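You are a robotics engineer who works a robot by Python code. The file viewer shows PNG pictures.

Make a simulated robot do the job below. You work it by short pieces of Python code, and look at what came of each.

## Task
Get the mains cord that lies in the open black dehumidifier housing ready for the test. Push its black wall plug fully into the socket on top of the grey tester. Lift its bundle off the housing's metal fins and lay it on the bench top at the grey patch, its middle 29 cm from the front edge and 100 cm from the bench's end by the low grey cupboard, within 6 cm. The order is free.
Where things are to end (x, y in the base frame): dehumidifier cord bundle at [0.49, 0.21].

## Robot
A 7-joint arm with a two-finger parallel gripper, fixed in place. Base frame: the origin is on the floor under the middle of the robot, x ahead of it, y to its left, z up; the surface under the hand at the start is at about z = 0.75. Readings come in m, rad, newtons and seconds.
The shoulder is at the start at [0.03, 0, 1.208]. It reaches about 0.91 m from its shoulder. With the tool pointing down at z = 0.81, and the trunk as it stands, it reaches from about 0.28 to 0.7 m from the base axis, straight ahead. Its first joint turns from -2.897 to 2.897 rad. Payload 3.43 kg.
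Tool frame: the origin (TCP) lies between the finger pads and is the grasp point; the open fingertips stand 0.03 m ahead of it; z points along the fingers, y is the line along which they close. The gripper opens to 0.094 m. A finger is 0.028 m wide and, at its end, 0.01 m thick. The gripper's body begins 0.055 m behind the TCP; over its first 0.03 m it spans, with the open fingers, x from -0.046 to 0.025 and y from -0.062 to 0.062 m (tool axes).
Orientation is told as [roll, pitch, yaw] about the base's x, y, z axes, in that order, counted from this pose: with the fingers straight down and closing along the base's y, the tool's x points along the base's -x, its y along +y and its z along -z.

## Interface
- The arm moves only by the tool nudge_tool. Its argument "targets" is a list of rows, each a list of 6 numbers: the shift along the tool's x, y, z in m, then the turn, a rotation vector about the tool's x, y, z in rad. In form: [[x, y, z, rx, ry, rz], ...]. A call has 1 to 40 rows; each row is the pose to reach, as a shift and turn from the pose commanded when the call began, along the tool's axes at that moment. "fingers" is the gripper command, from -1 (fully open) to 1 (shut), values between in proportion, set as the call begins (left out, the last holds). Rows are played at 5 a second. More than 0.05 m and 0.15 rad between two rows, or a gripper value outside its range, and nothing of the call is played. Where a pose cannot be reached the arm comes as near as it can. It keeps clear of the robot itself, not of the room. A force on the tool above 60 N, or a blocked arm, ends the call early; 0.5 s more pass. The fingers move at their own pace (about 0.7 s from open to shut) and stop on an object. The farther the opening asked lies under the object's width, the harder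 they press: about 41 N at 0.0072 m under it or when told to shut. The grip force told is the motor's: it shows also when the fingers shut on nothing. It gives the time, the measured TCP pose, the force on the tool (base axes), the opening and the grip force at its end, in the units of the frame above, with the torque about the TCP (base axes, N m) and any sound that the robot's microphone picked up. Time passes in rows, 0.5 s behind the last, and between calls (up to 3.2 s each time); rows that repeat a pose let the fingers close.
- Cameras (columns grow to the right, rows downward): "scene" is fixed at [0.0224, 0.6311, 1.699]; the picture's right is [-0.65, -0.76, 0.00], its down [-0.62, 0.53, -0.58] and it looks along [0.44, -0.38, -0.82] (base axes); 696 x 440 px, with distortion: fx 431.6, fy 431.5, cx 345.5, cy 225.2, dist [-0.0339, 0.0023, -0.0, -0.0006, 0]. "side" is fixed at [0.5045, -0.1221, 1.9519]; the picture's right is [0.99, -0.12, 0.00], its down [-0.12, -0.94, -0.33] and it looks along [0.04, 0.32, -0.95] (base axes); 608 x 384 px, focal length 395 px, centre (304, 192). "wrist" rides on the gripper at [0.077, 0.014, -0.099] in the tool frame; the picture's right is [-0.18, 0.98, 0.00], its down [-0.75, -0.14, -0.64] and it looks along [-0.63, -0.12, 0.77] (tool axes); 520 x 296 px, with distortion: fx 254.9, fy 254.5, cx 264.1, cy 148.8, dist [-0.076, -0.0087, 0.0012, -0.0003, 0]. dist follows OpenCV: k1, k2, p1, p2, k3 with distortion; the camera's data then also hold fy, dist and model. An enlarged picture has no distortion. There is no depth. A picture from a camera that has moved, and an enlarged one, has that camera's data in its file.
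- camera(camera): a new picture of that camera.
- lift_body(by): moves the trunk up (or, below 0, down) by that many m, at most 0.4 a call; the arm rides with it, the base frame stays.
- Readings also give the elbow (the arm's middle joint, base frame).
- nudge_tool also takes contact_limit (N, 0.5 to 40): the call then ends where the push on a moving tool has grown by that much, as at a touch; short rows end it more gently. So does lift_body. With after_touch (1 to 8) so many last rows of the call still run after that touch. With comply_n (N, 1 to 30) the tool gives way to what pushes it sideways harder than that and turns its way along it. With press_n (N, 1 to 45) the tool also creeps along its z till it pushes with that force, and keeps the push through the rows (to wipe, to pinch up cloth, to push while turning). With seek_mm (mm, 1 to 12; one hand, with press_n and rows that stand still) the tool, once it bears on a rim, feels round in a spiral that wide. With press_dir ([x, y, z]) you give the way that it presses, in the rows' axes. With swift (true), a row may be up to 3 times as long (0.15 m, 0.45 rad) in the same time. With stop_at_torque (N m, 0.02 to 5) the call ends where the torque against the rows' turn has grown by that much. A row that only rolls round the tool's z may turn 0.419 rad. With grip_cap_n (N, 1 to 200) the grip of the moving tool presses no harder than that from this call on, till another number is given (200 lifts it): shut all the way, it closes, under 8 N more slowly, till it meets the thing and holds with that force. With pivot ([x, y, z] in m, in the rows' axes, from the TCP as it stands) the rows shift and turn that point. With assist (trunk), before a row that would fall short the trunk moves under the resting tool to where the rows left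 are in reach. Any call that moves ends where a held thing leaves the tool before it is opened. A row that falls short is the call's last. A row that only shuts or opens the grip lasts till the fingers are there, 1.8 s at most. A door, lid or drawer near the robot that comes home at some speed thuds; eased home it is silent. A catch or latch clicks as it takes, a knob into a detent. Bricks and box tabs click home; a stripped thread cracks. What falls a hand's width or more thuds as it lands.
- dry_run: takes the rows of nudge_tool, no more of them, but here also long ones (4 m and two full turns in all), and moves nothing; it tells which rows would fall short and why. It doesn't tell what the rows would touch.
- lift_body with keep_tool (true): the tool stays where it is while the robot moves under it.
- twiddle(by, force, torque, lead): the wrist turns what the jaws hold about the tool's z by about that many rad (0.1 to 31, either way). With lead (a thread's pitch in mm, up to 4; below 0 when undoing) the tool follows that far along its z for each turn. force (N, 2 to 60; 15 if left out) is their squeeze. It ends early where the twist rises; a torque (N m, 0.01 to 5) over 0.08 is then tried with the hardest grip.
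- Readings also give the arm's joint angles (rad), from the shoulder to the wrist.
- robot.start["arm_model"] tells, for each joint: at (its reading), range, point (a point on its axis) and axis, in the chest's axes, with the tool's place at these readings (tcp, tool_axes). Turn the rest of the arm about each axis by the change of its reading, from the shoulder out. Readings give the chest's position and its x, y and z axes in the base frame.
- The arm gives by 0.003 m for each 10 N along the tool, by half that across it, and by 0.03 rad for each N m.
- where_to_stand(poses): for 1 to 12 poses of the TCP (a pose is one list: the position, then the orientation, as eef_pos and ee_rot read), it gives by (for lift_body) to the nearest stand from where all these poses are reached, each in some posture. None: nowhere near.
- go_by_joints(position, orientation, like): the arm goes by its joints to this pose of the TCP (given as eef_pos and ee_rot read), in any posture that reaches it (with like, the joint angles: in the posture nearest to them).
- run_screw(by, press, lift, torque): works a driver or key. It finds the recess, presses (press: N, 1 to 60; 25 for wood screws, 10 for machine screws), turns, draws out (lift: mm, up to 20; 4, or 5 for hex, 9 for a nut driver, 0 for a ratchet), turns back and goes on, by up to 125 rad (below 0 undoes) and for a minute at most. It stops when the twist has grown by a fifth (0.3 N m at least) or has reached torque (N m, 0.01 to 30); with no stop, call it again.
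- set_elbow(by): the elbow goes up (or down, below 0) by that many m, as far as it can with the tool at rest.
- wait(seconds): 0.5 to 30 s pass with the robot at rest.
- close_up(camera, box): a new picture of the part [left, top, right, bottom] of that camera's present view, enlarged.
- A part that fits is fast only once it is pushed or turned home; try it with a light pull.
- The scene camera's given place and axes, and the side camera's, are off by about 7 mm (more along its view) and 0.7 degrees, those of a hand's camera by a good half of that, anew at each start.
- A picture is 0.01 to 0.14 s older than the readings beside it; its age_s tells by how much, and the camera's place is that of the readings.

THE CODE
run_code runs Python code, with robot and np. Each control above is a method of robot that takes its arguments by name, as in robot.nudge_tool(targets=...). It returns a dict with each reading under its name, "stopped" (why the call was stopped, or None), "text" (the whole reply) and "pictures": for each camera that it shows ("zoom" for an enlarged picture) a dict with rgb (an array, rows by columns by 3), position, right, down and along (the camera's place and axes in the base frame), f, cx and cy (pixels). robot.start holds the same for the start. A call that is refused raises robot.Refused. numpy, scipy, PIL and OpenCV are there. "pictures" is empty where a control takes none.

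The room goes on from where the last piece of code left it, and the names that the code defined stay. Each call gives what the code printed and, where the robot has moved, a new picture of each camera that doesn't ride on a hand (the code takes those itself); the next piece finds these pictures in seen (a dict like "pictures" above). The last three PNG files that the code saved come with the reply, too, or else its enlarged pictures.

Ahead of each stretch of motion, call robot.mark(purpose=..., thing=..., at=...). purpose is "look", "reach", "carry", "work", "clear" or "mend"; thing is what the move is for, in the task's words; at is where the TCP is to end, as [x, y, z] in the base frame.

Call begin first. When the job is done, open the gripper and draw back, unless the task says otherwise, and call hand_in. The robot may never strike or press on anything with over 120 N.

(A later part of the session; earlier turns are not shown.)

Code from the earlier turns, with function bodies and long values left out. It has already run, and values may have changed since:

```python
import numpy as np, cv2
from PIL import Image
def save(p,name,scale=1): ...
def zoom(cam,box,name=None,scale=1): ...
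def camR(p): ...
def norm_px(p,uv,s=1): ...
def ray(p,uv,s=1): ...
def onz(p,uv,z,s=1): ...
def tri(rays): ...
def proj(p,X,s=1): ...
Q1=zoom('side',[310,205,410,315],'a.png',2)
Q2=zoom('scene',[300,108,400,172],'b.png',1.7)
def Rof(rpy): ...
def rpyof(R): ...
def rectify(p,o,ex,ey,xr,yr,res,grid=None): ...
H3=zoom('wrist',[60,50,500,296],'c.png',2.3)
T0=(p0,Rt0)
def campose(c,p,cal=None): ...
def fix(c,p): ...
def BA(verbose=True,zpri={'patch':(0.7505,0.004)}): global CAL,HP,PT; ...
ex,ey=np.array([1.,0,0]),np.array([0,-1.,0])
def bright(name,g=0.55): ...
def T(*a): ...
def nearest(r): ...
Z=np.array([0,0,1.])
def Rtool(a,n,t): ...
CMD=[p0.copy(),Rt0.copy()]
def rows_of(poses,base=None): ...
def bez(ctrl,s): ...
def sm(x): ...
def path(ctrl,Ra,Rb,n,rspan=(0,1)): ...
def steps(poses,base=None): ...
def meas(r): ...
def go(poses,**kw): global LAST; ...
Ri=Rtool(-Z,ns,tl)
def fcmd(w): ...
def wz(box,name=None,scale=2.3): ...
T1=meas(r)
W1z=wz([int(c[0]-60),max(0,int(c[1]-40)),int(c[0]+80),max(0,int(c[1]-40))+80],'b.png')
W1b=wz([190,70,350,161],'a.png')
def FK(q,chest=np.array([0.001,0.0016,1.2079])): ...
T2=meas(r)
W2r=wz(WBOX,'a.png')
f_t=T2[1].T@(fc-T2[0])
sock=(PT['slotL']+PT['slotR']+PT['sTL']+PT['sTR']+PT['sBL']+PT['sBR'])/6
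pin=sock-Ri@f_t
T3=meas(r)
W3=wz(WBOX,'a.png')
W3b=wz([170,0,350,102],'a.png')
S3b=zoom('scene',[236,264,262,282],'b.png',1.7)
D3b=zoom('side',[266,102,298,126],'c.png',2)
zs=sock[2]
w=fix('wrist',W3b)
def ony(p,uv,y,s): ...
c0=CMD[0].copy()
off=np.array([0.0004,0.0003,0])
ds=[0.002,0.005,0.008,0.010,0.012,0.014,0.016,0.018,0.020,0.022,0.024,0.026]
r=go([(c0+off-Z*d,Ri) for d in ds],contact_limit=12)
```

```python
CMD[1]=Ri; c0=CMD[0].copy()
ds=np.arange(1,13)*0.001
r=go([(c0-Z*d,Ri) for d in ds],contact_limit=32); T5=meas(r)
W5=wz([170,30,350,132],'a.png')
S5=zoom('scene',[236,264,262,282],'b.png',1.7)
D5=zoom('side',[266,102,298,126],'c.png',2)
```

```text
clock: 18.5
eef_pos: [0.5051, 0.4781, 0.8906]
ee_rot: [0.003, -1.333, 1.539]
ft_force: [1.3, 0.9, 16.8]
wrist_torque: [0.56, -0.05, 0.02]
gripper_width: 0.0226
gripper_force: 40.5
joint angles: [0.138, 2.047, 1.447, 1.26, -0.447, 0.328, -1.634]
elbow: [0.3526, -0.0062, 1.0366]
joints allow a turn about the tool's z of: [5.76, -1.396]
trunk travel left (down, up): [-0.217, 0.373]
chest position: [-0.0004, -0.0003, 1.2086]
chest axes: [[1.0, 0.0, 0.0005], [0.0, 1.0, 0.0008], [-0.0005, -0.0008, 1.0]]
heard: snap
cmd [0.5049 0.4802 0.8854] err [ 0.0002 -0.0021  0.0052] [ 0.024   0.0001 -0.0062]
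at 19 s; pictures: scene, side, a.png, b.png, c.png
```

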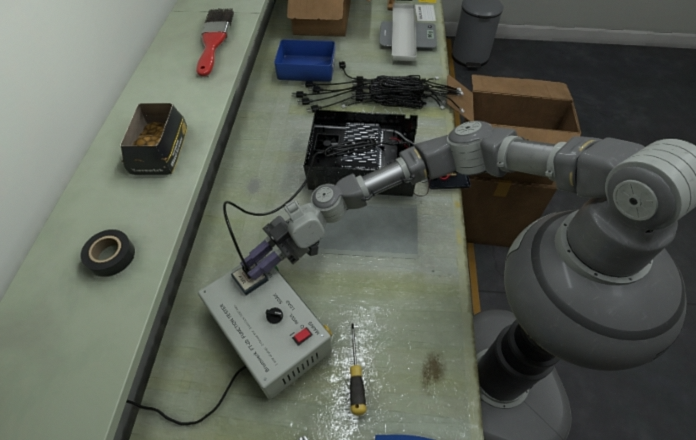

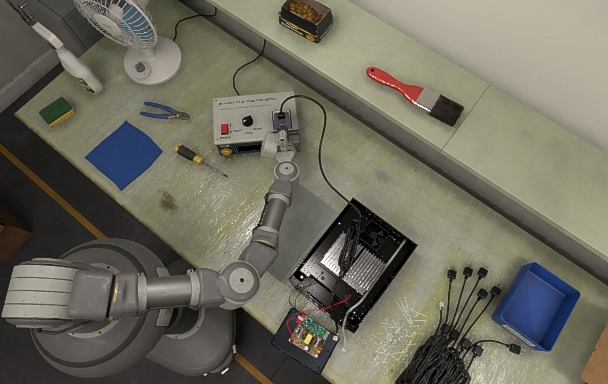

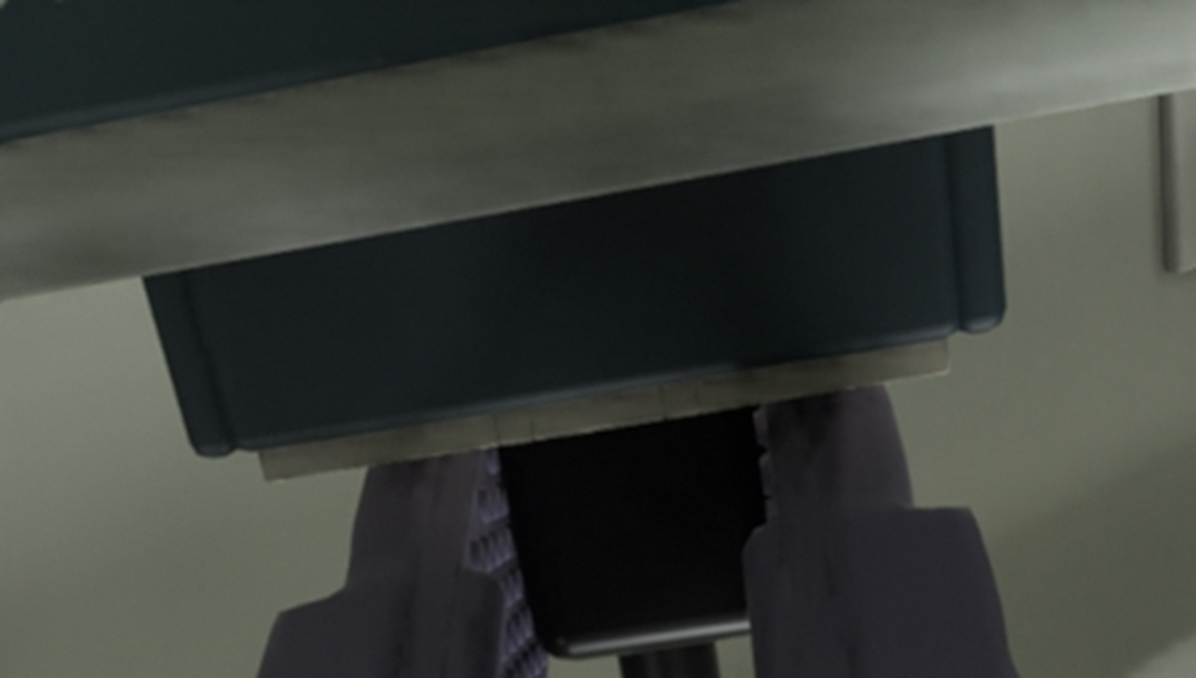

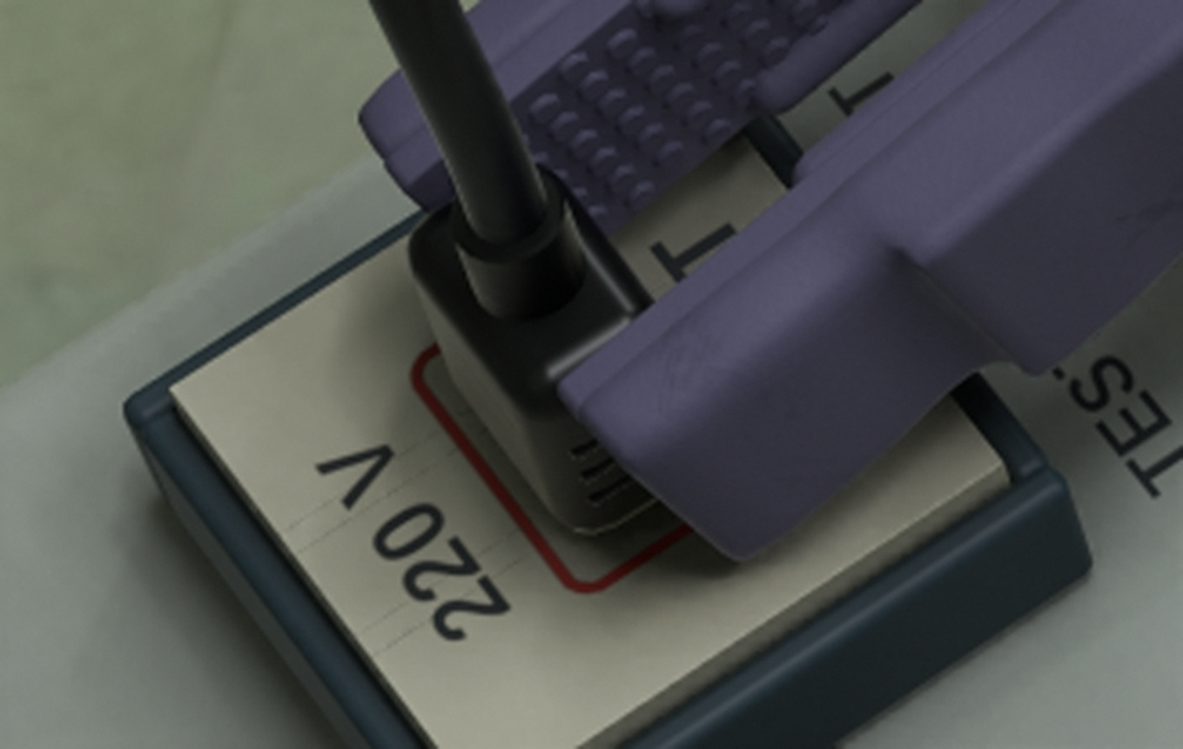

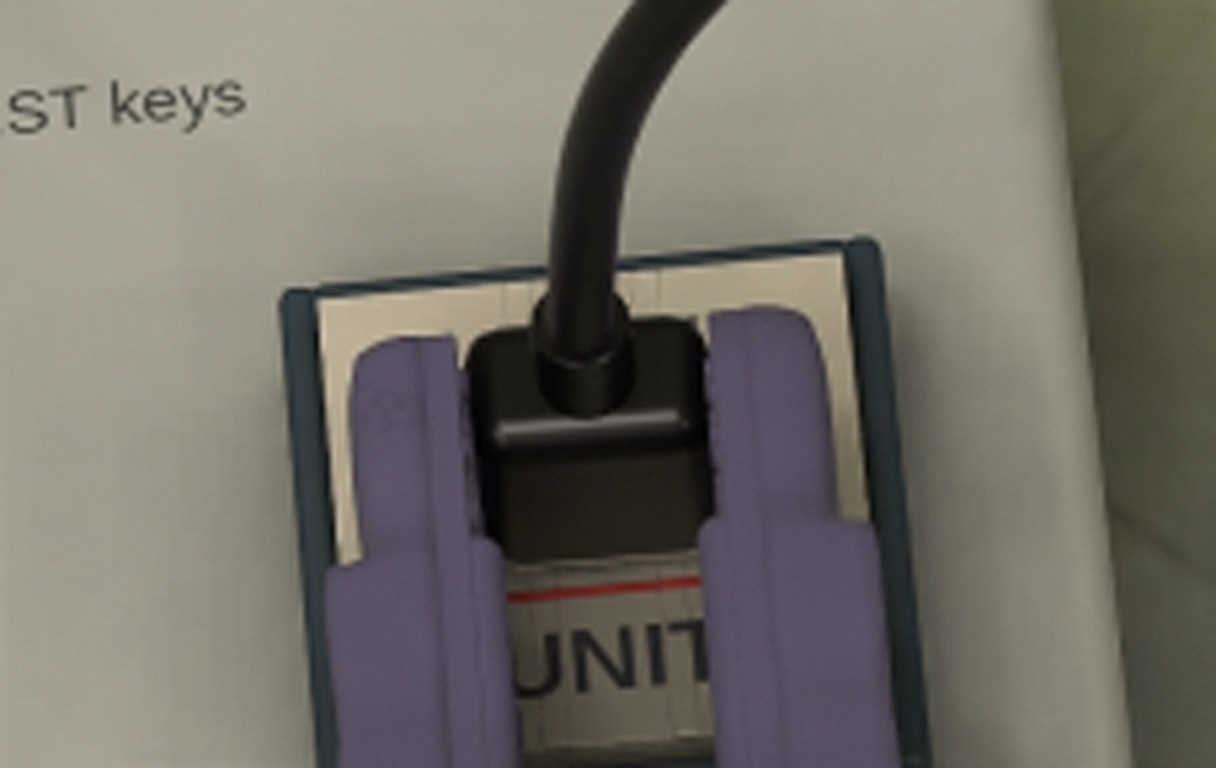

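```python
print('face',T5[0]+T5[1]@f_t,sock)
c0=CMD[0].copy(); tgt=np.array([0.505,0.4796,0.8925])
robot.mark(purpose='work',thing='black wall plug (light pull to check)',at=[float(v) for v in tgt])
r=go([(c0+(tgt-c0)*s,Ri) for s in (0.3,0.6,0.85,1.0)]); T6=meas(r)
print('face',T6[0]+T6[1]@f_t)
S6=zoom('scene',[236,264,262,282],'a.png',1.7)
B3=zoom('side',[320,212,385,292],'b.png',2)
B4=zoom('scene',[305,122,415,180],'c.png',1.7)
bright('b.png');bright('c.png')
```

```text
face [0.5059 0.5066 0.8678] [0.5058 0.5074 0.8688]
clock: 19.6
eef_pos: [0.5051, 0.4786, 0.891]
ee_rot: [0.007, -1.315, 1.538]
ft_force: [0.9, 2.0, 0.9]
wrist_torque: [0.12, 0.01, -0.07]
gripper_width: 0.0226
gripper_force: 41.1
joint angles: [0.14, 2.026, 1.426, 1.272, -0.445, 0.314, -1.614]
elbow: [0.3585, -0.0095, 1.0449]
joints allow a turn about the tool's z of: [5.76, -1.571]
trunk travel left (down, up): [-0.217, 0.373]
chest position: [0.0005, 0.0016, 1.2087]
chest axes: [[1.0, 0.0001, -0.0004], [-0.0001, 1.0, -0.0003], [0.0004, 0.0003, 1.0]]
cmd [0.505  0.4796 0.8925] err [ 0.0001 -0.001  -0.0015] [ 0.0061  0.0016 -0.0033]
face [0.5058 0.5067 0.8676]
at 20 s; pictures: scene, side, a.png, b.png, c.png
```

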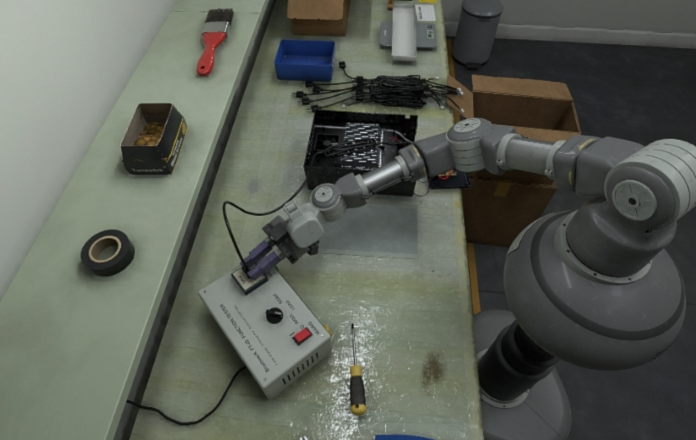

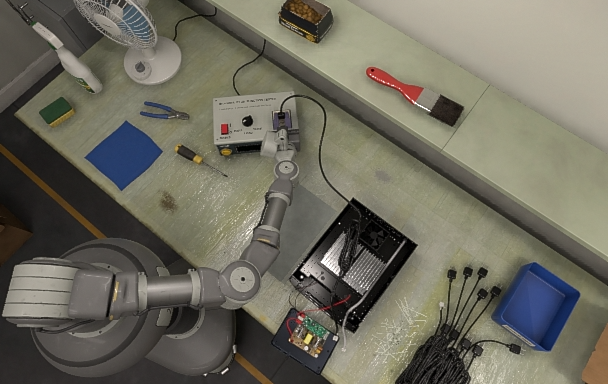

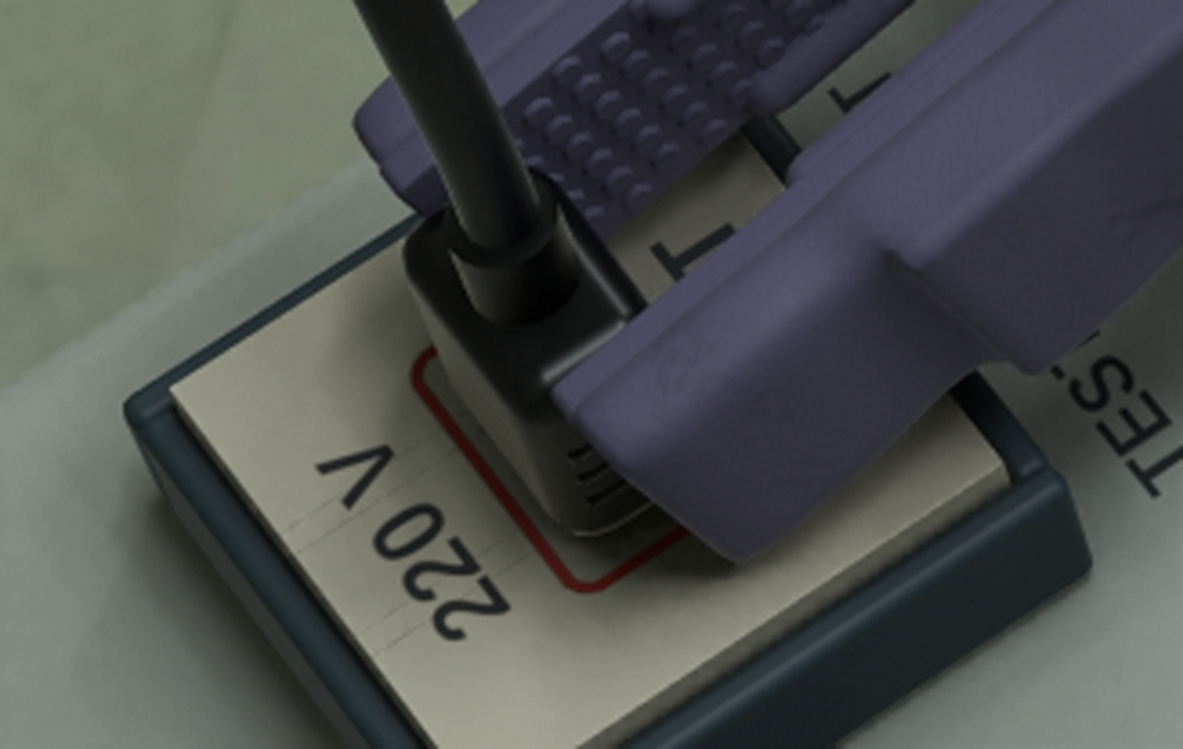

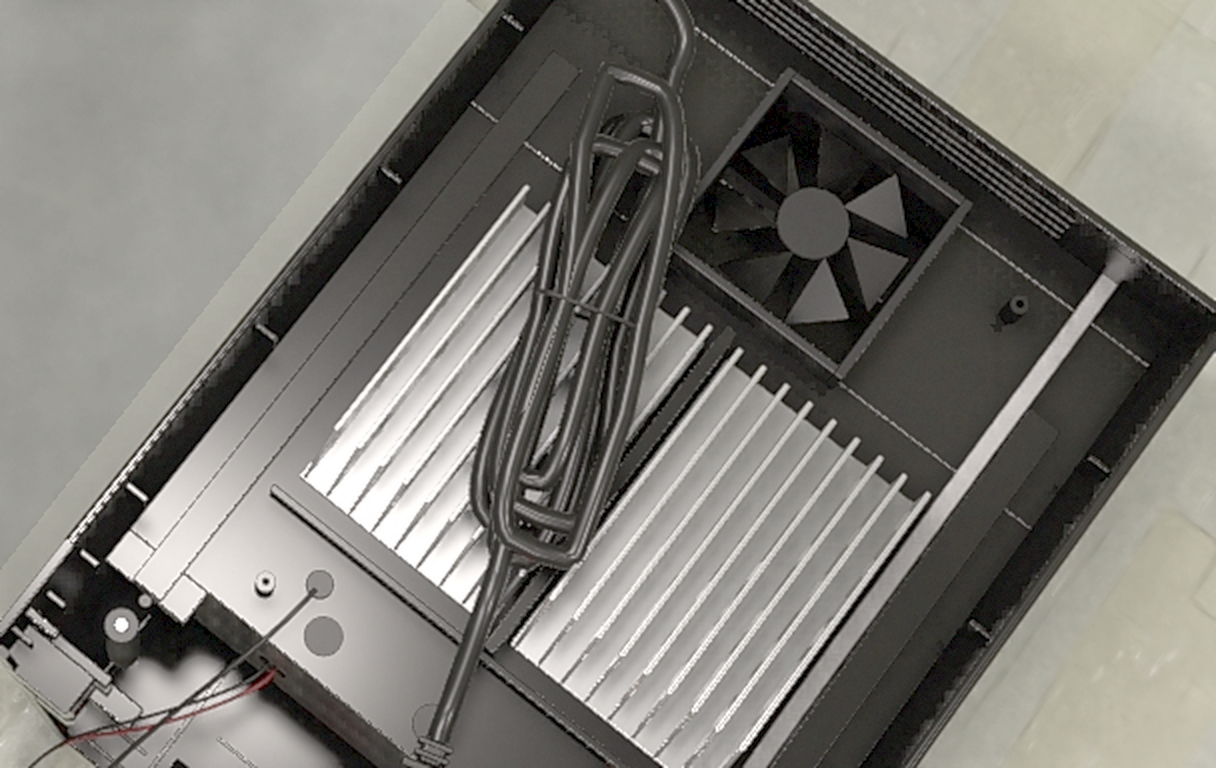

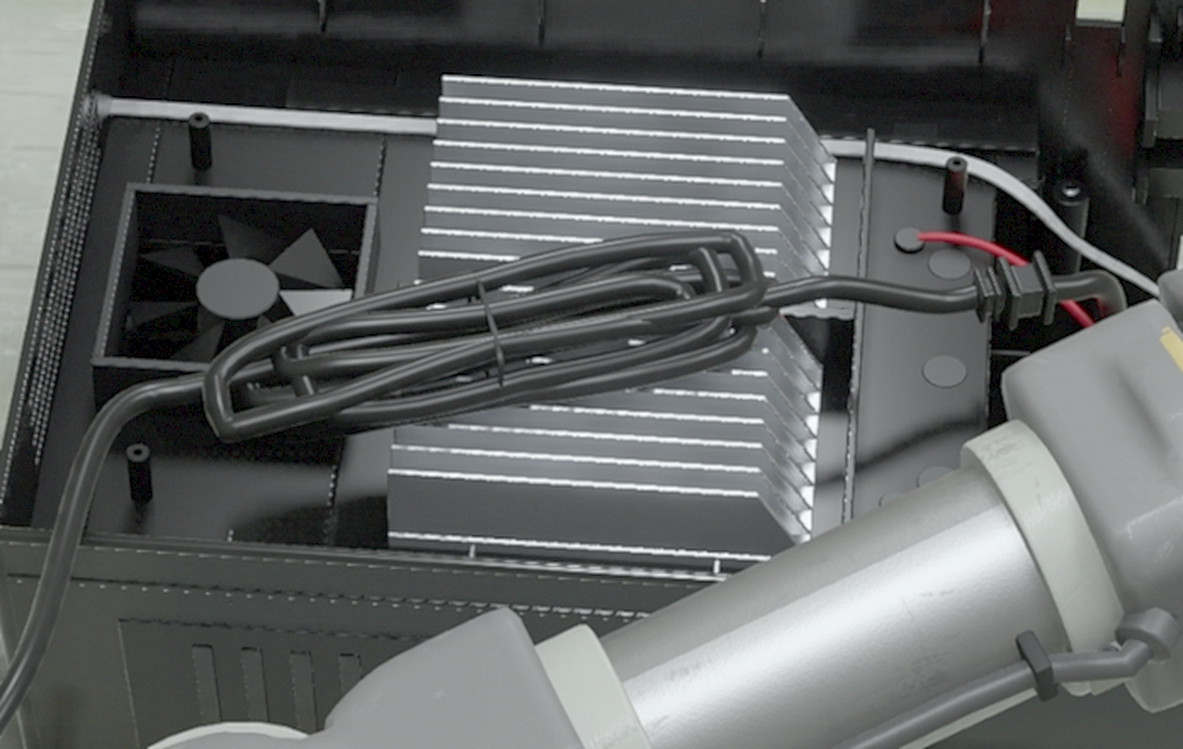

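```python
c0=CMD[0].copy()
r=go([(c0+Z*d,Ri) for d in (0.0006,0.0012,0.0018)],contact_limit=5); T7=meas(r)
print('face',T7[0]+T7[1]@f_t)
S7=zoom('scene',[236,264,262,282],'a.png',1.7)
for n,a,b in [('far L',(610,70),(225,430)),('far R',(668,92),(212,375)),('tieL',(537,290),(501,372)),('tieR',(637,325),(481,290)),('nearR',(572,558),(738,240)),('nearL',(503,535),(755,292))]:
    print(n,T(('side',B3,a,2),('scene',B4,b,1.7)))
Image.fromarray(rectify(fix('side',B3),[0,0,0.872],ex,ey,(0.56,0.75),(-0.19,0.01),0.00022,0.02)).save('b.png')
B5=zoom('side',[280,265,380,355],'c.png',2)
```

```text
clock: 20.4
eef_pos: [0.5056, 0.4797, 0.8918]
ee_rot: [0.008, -1.313, 1.538]
ft_force: [1.2, 1.9, -1.8]
wrist_torque: [0.08, -0.01, -0.08]
gripper_width: 0.0226
gripper_force: 40.5
joint angles: [0.14, 2.025, 1.424, 1.272, -0.445, 0.312, -1.611]
elbow: [0.3574, -0.007, 1.0468]
joints allow a turn about the tool's z of: [5.76, -1.571]
trunk travel left (down, up): [-0.217, 0.373]
chest position: [0.0005, 0.0017, 1.2088]
chest axes: [[1.0, 0.0, -0.0005], [0.0, 1.0, -0.0004], [0.0005, 0.0004, 1.0]]
cmd [0.505  0.4796 0.8943] err [ 0.0006  0.0001 -0.0025] [ 0.0041  0.0019 -0.0024]
face [0.5063 0.5077 0.8684]
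far L (array([0.6714, 0.154 , 0.873 ]), np.float64(0.0001))
far R (array([0.6872, 0.145 , 0.874 ]), np.float64(0.0001))
tieL (array([0.6392, 0.0909, 0.8757]), np.float64(0.0001))
tieR (array([0.6653, 0.0764, 0.8759]), np.float64(0.0011))
nearR (array([0.6367, 0.0135, 0.8739]), np.float64(0.0005))
nearL (array([0.619 , 0.0228, 0.8743]), np.float64(0.0004))
at 20 s; pictures: scene, side, a.png, b.png, c.png
```

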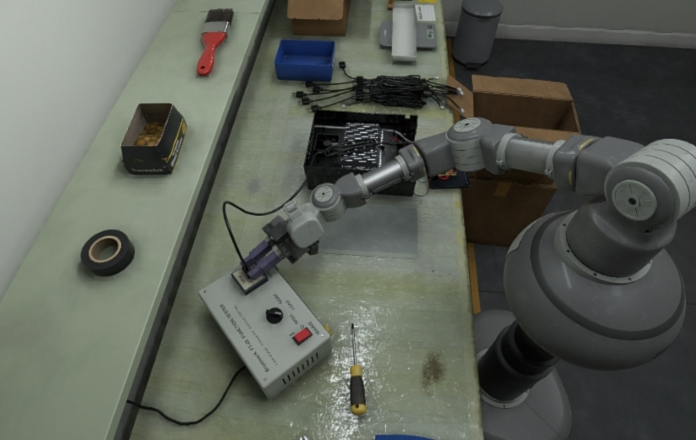

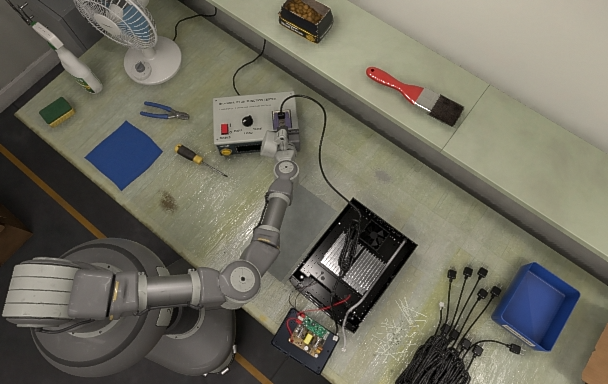

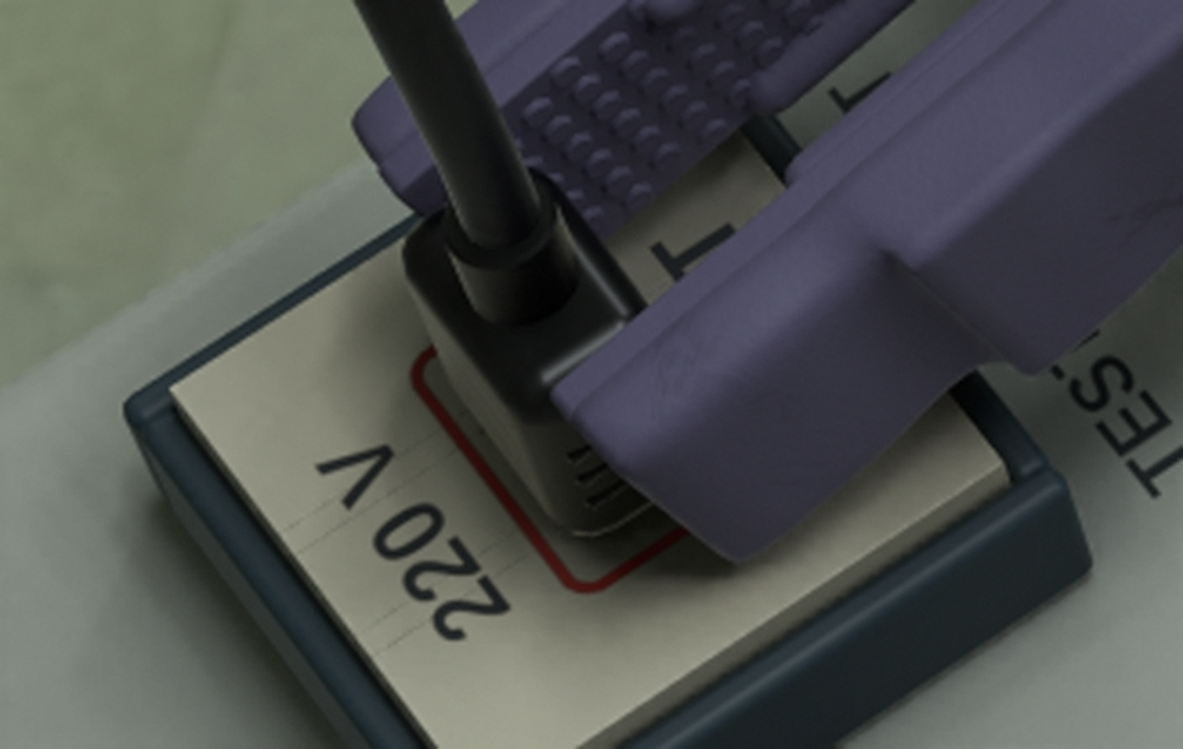

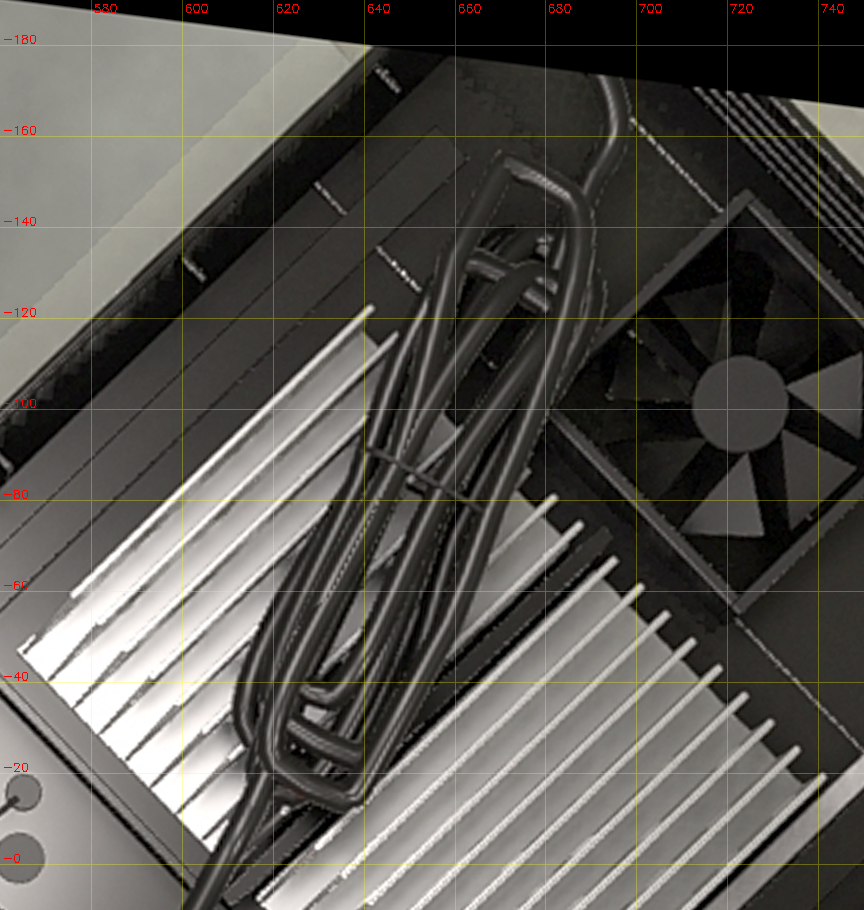

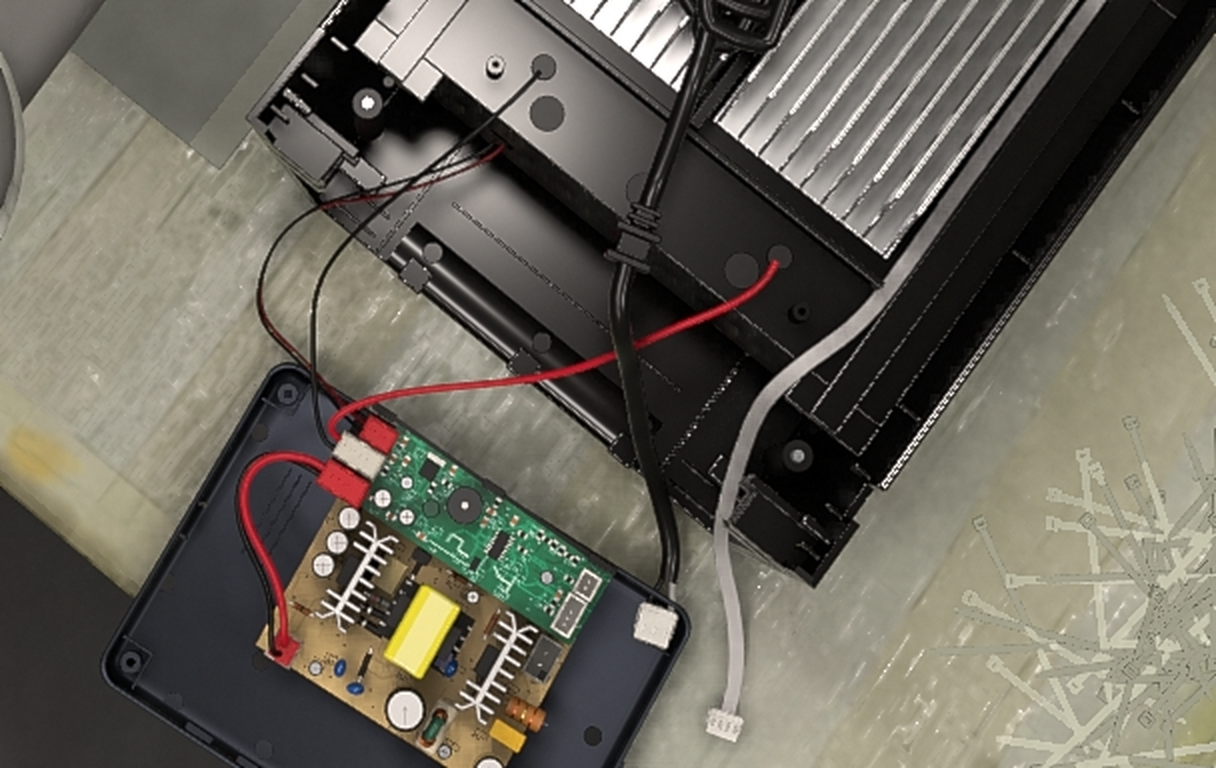

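```python
def Rdown(yaw): return Rof([0,0,np.radians(yaw)])
Rb=Rdown(65); bg=np.array([0.6515,0.0810,0.8935]); bpre=bg+Z*0.05
c0=CMD[0].copy()
pc=path([c0,c0-Ri[:,2]*0.12+Z*0.01,np.array([0.52,0.27,1.08]),bpre+Z*0.14,bpre],Ri,Rb,26,(0.14,0.9)); print(steps(pc))
for q,Q in pc[::2]: print(q,'tip',q+Q@[0,0,0.03],'cam',q+Q@[0.085,0.014,-0.099])
print(robot.dry_run(targets=rows_of(pc+[(bg,Rb),(bg+Z*0.2,Rb),(np.array([0.46,0.18,1.08]),Rdown(45)),(np.array([0.49,0.21,0.785]),Rdown(45))]))['text'])
D7=zoom('side',[235,80,395,260],'a.png',2); C7=zoom('scene',[190,160,390,290],'b.png',1.7)
```

```text
(np.float64(0.02995883500168521), 0.1034218596053459)
[0.505  0.4775 0.8951] tip [0.5056 0.5065 0.8873] cam [0.4883 0.3602 0.8386]
[0.5048 0.4618 0.9015] tip [0.5055 0.4908 0.8938] cam [0.4881 0.3446 0.845 ]
[0.5055 0.4342 0.9159] tip [0.5063 0.4631 0.9077] cam [0.488  0.3161 0.8616]
[0.5088 0.3983 0.9384] tip [0.5101 0.4264 0.9278] cam [0.4878 0.2766 0.8942]
[0.5167 0.3564 0.9664] tip [0.5186 0.3827 0.9521] cam [0.49   0.2308 0.9394]
[0.5305 0.3096 0.9954] tip [0.5329 0.333  0.9768] cam [0.4973 0.1827 0.991 ]
[0.5504 0.2593 1.0201] tip [0.553  0.2786 0.9973] cam [0.511  0.1359 1.0411]
[0.5754 0.2075 1.0354] tip [0.5777 0.222  1.0092] cam [0.5312 0.0929 1.0814]
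[0.6028 0.1581 1.0366] tip [0.6046 0.1675 1.0082] cam [0.5556 0.0561 1.1044]
[0.6279 0.1169 1.0208] tip [0.6289 0.1218 0.9913] cam [0.5794 0.0287 1.105 ]
[0.6444 0.0916 0.9915] tip [0.6447 0.0931 0.9616] cam [0.5956 0.0147 1.0861]
[0.6505 0.0824 0.9626] tip [0.6505 0.0825 0.9326] cam [0.6019 0.0111 1.0615]
[0.6515 0.081  0.9458] tip [0.6515 0.081  0.9158] cam [0.6029 0.0099 1.0448]
every row is in reach
at 20 s; pictures: scene, side, a.png, b.png
```

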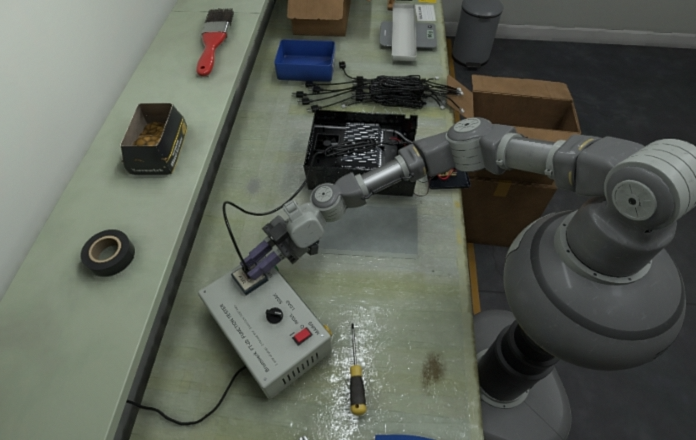

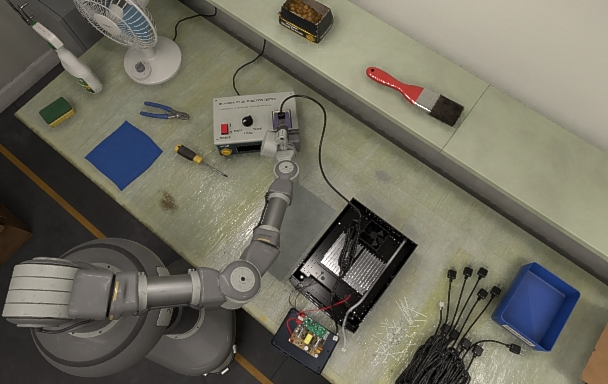

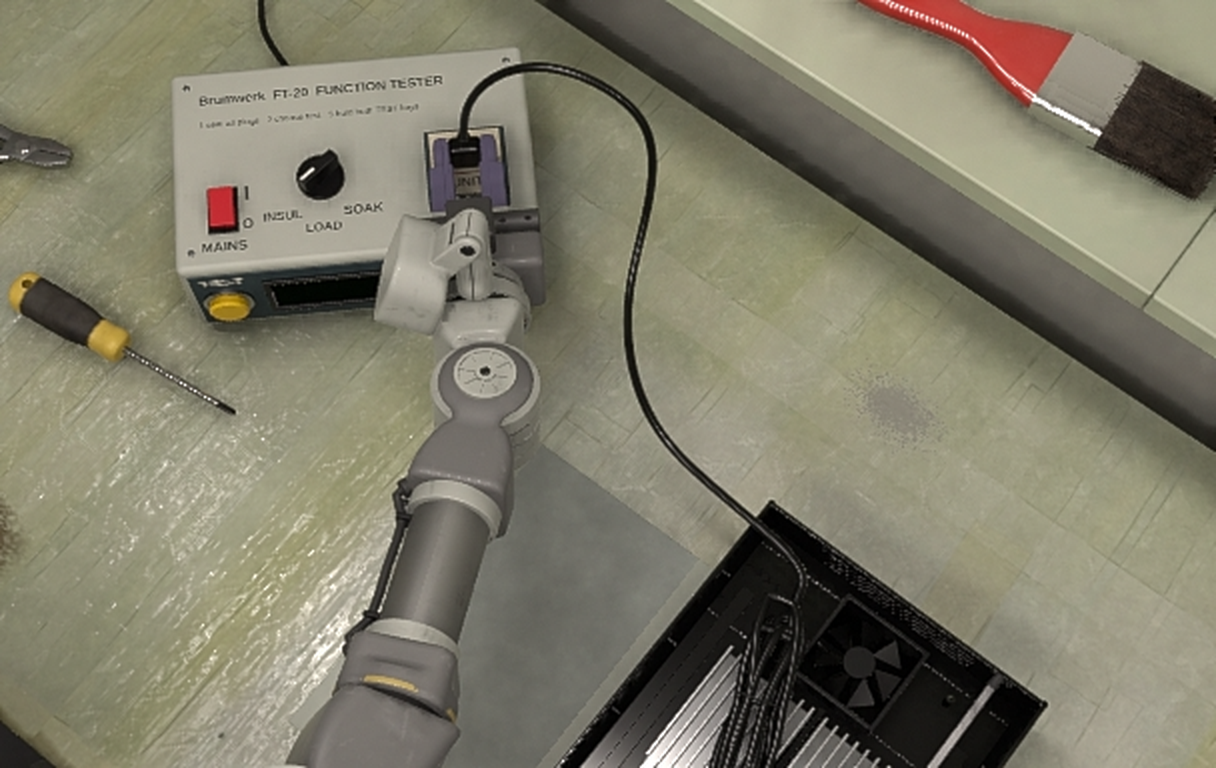

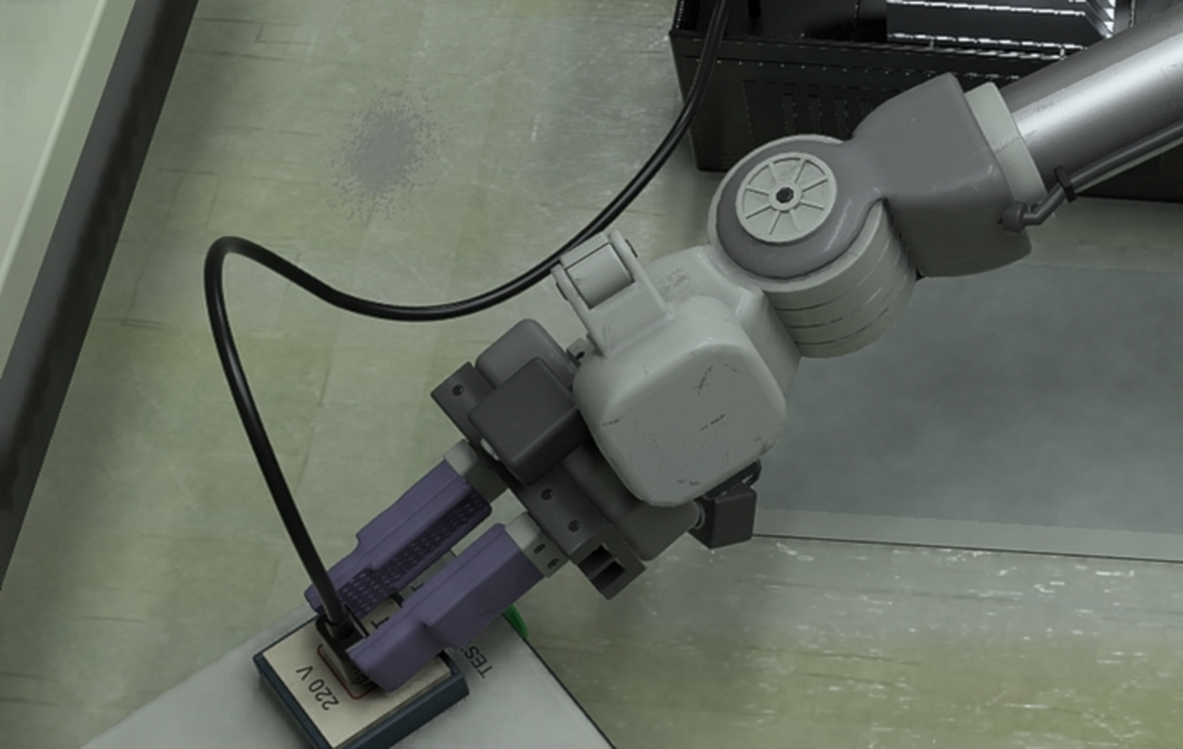

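```python
robot.mark(purpose='clear',thing='black wall plug',at=[float(v) for v in CMD[0]])
r=go([(CMD[0],CMD[1])],fingers=fcmd(0.064))
assert r['gripper_width']>0.05
robot.mark(purpose='reach',thing='dehumidifier cord bundle',at=[float(v) for v in bg])
r=go(pc); T8=meas(r)
W8=wz([120,0,420,200],'a.png'); bright('a.png',0.7)
S8=zoom('scene',[236,264,262,282],'b.png',1.7)
S8b=zoom('scene',[285,95,425,195],'c.png',1.7); bright('c.png',0.7)
```

```text
clock: 21.6
eef_pos: [0.5045, 0.4795, 0.8921]
ee_rot: [0.011, -1.311, 1.54]
ft_force: [-0.1, -0.2, -0.2]
mean force: [0.26, 0.47, -1.46]
wrist_torque: [0.0, -0.01, -0.02]
gripper_width: 0.0643
gripper_force: 0.2
joint angles: [0.14, 2.018, 1.421, 1.274, -0.443, 0.318, -1.606]
elbow: [0.3575, -0.0076, 1.0445]
joints allow a turn about the tool's z of: [5.76, -1.571]
trunk travel left (down, up): [-0.217, 0.373]
chest position: [0.0003, 0.0014, 1.2088]
chest axes: [[1.0, 0.0, -0.0003], [0.0, 1.0, -0.0001], [0.0003, 0.0001, 1.0]]
cmd [0.505  0.4796 0.8943] err [-0.0005 -0.0001 -0.0022] [0.0021 0.0028 0.0025]
clock: 27.2
eef_pos: [0.6513, 0.0828, 0.9421]
ee_rot: [-0.001, -0.002, 1.135]
ft_force: [0.6, 0.2, 0.1]
wrist_torque: [0.0, -0.01, 0.01]
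gripper_width: 0.0643
gripper_force: 0.1
joint angles: [0.073, 1.155, 0.398, 1.145, -0.457, 0.923, -0.752]
elbow: [0.375, -0.0095, 1.3214]
joints allow a turn about the tool's z of: [4.363, -2.443]
trunk travel left (down, up): [-0.217, 0.373]
chest position: [0.0005, 0.0014, 1.2088]
chest axes: [[1.0, 0.0, -0.0004], [0.0, 1.0, -0.0001], [0.0004, 0.0001, 1.0]]
cmd [0.6515 0.081  0.9435] err [-0.0002  0.0018 -0.0014] [ 0.0014 -0.0018  0.0005]
at 27 s; pictures: scene, side, a.png, b.png, c.png
```

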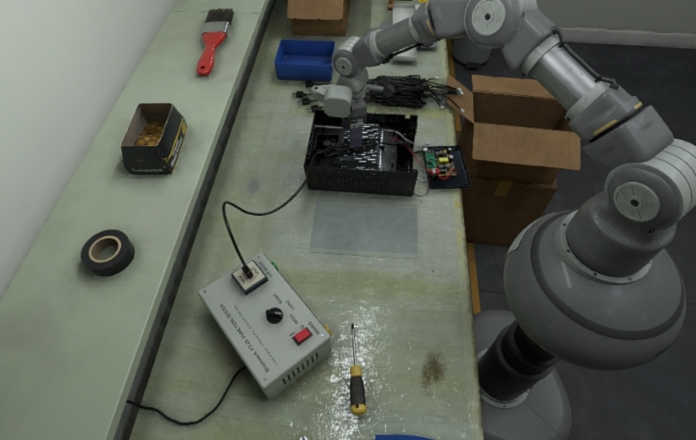

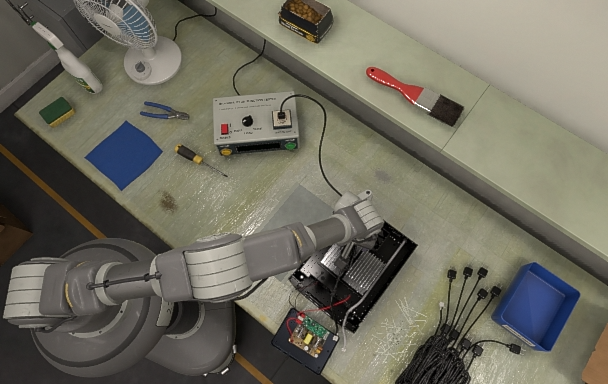

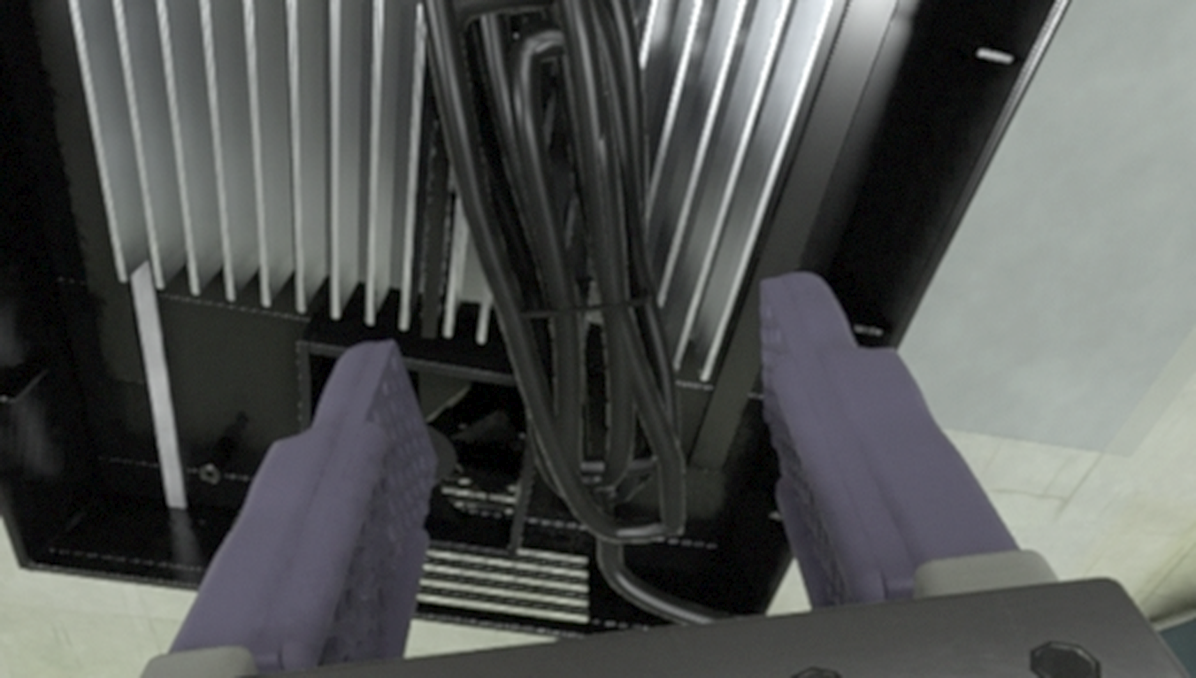

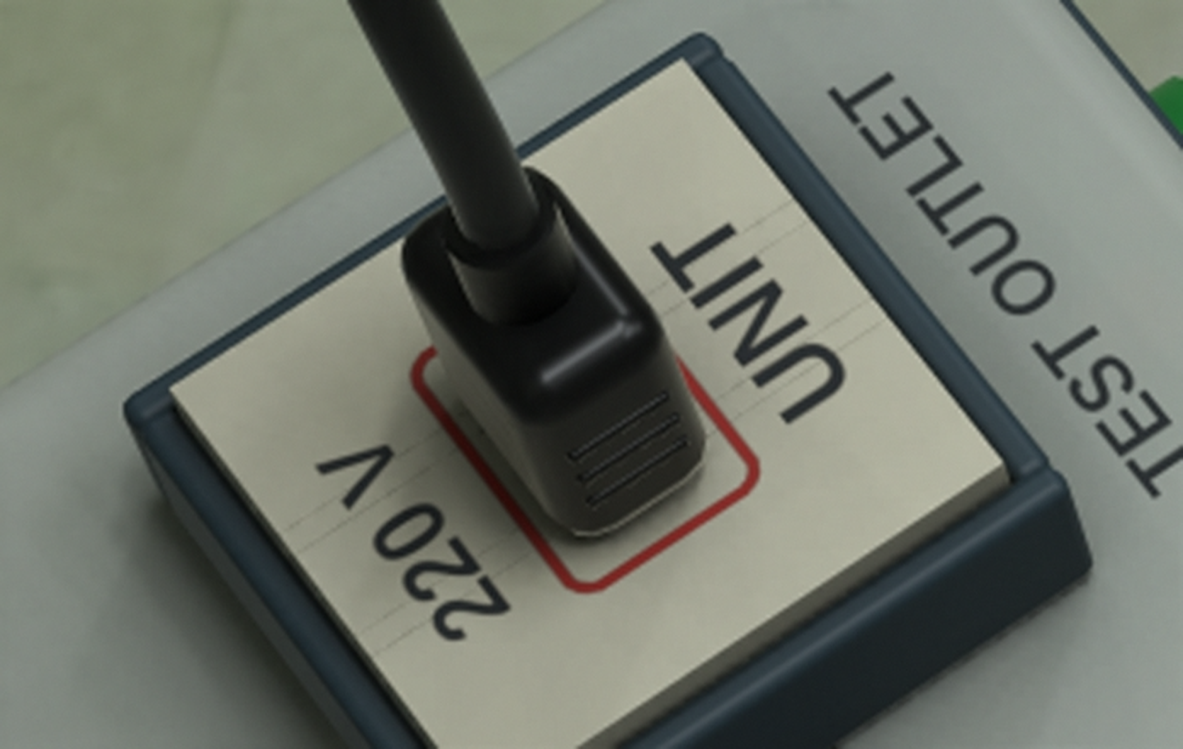

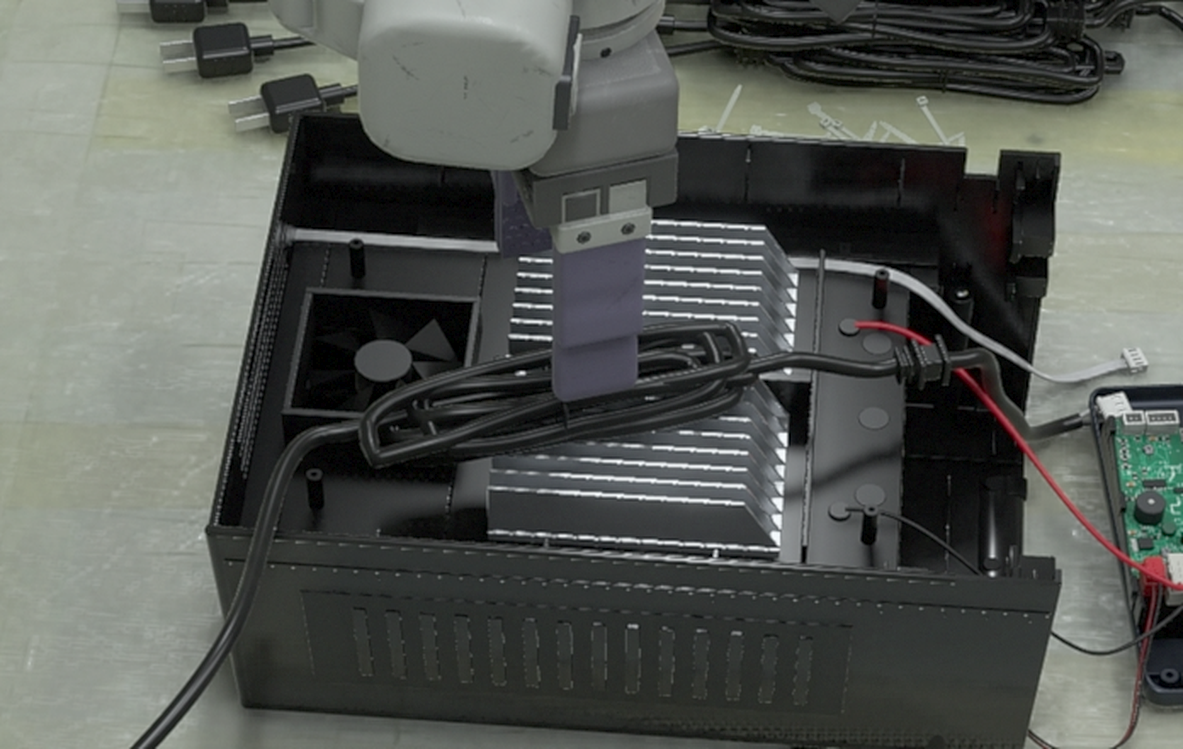

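```python
tL=T(('wrist',W8,(655,300),2.3),('side',B3,(537,290),2),('scene',B4,(501,372),1.7)); fn=T(('wrist',W8,(705,379),2.3),('side',Q1,(496,186),2),('scene',Q2,(489,607),1.7))
print(tL,fn,onz(fix('wrist',W8),(585,310),0.876,2.3))
assert abs(fn[0][2]-0.861)<0.004
bg=np.array([0.652,0.0805,0.895])
r=go(path([CMD[0],bg],Rb,Rb,6))
if np.linalg.norm(r['ft_force'])<5:
    r=go([(bg,Rb)],fingers=1.0)
W9=wz([120,0,420,200],'a.png'); bright('a.png',0.7)
S9=zoom('scene',[330,105,470,195],'b.png',1.7); bright('b.png',0.7)
```

```text
(array([0.639, 0.091, 0.876]), np.float64(0.0003)) (array([0.6428, 0.1244, 0.8605]), np.float64(0.0003)) [0.6529 0.0842 0.876 ]
clock: 29.0
eef_pos: [0.6519, 0.0806, 0.8926]
ee_rot: [-0.001, -0.002, 1.135]
ft_force: [-1.0, 0.4, 0.0]
wrist_torque: [0.01, 0.03, -0.02]
gripper_width: 0.0643
gripper_force: 0.1
joint angles: [0.059, 1.253, 0.375, 1.096, -0.471, 0.869, -0.756]
elbow: [0.387, -0.0072, 1.2876]
joints allow a turn about the tool's z of: [4.363, -2.443]
trunk travel left (down, up): [-0.217, 0.373]
chest position: [0.0004, 0.0013, 1.2088]
chest axes: [[1.0, 0.0, -0.0003], [0.0, 1.0, 0.0], [0.0003, 0.0, 1.0]]
cmd [0.652  0.0805 0.895 ] err [-0.0001  0.0001 -0.0024] [ 0.0014 -0.0018  0.0005]
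clock: 30.1
eef_pos: [0.6523, 0.08, 0.8917]
ee_rot: [-0.001, -0.004, 1.135]
ft_force: [-0.1, -0.2, 1.1]
mean force: [0.23, 0.23, 0.04]
wrist_torque: [0.02, -0.01, -0.04]
gripper_width: 0.0368
gripper_force: 40.8
joint angles: [0.061, 1.253, 0.375, 1.098, -0.469, 0.869, -0.756]
elbow: [0.3864, -0.0079, 1.2906]
joints allow a turn about the tool's z of: [4.363, -2.443]
trunk travel left (down, up): [-0.217, 0.373]
chest position: [0.0005, 0.0013, 1.2088]
chest axes: [[1.0, 0.0, -0.0004], [0.0, 1.0, 0.0], [0.0004, 0.0, 1.0]]
cmd [0.652  0.0805 0.895 ] err [ 0.0003 -0.0005 -0.0033] [ 0.0032 -0.0026  0.0005]
at 30 s; pictures: scene, side, a.png, b.png
```

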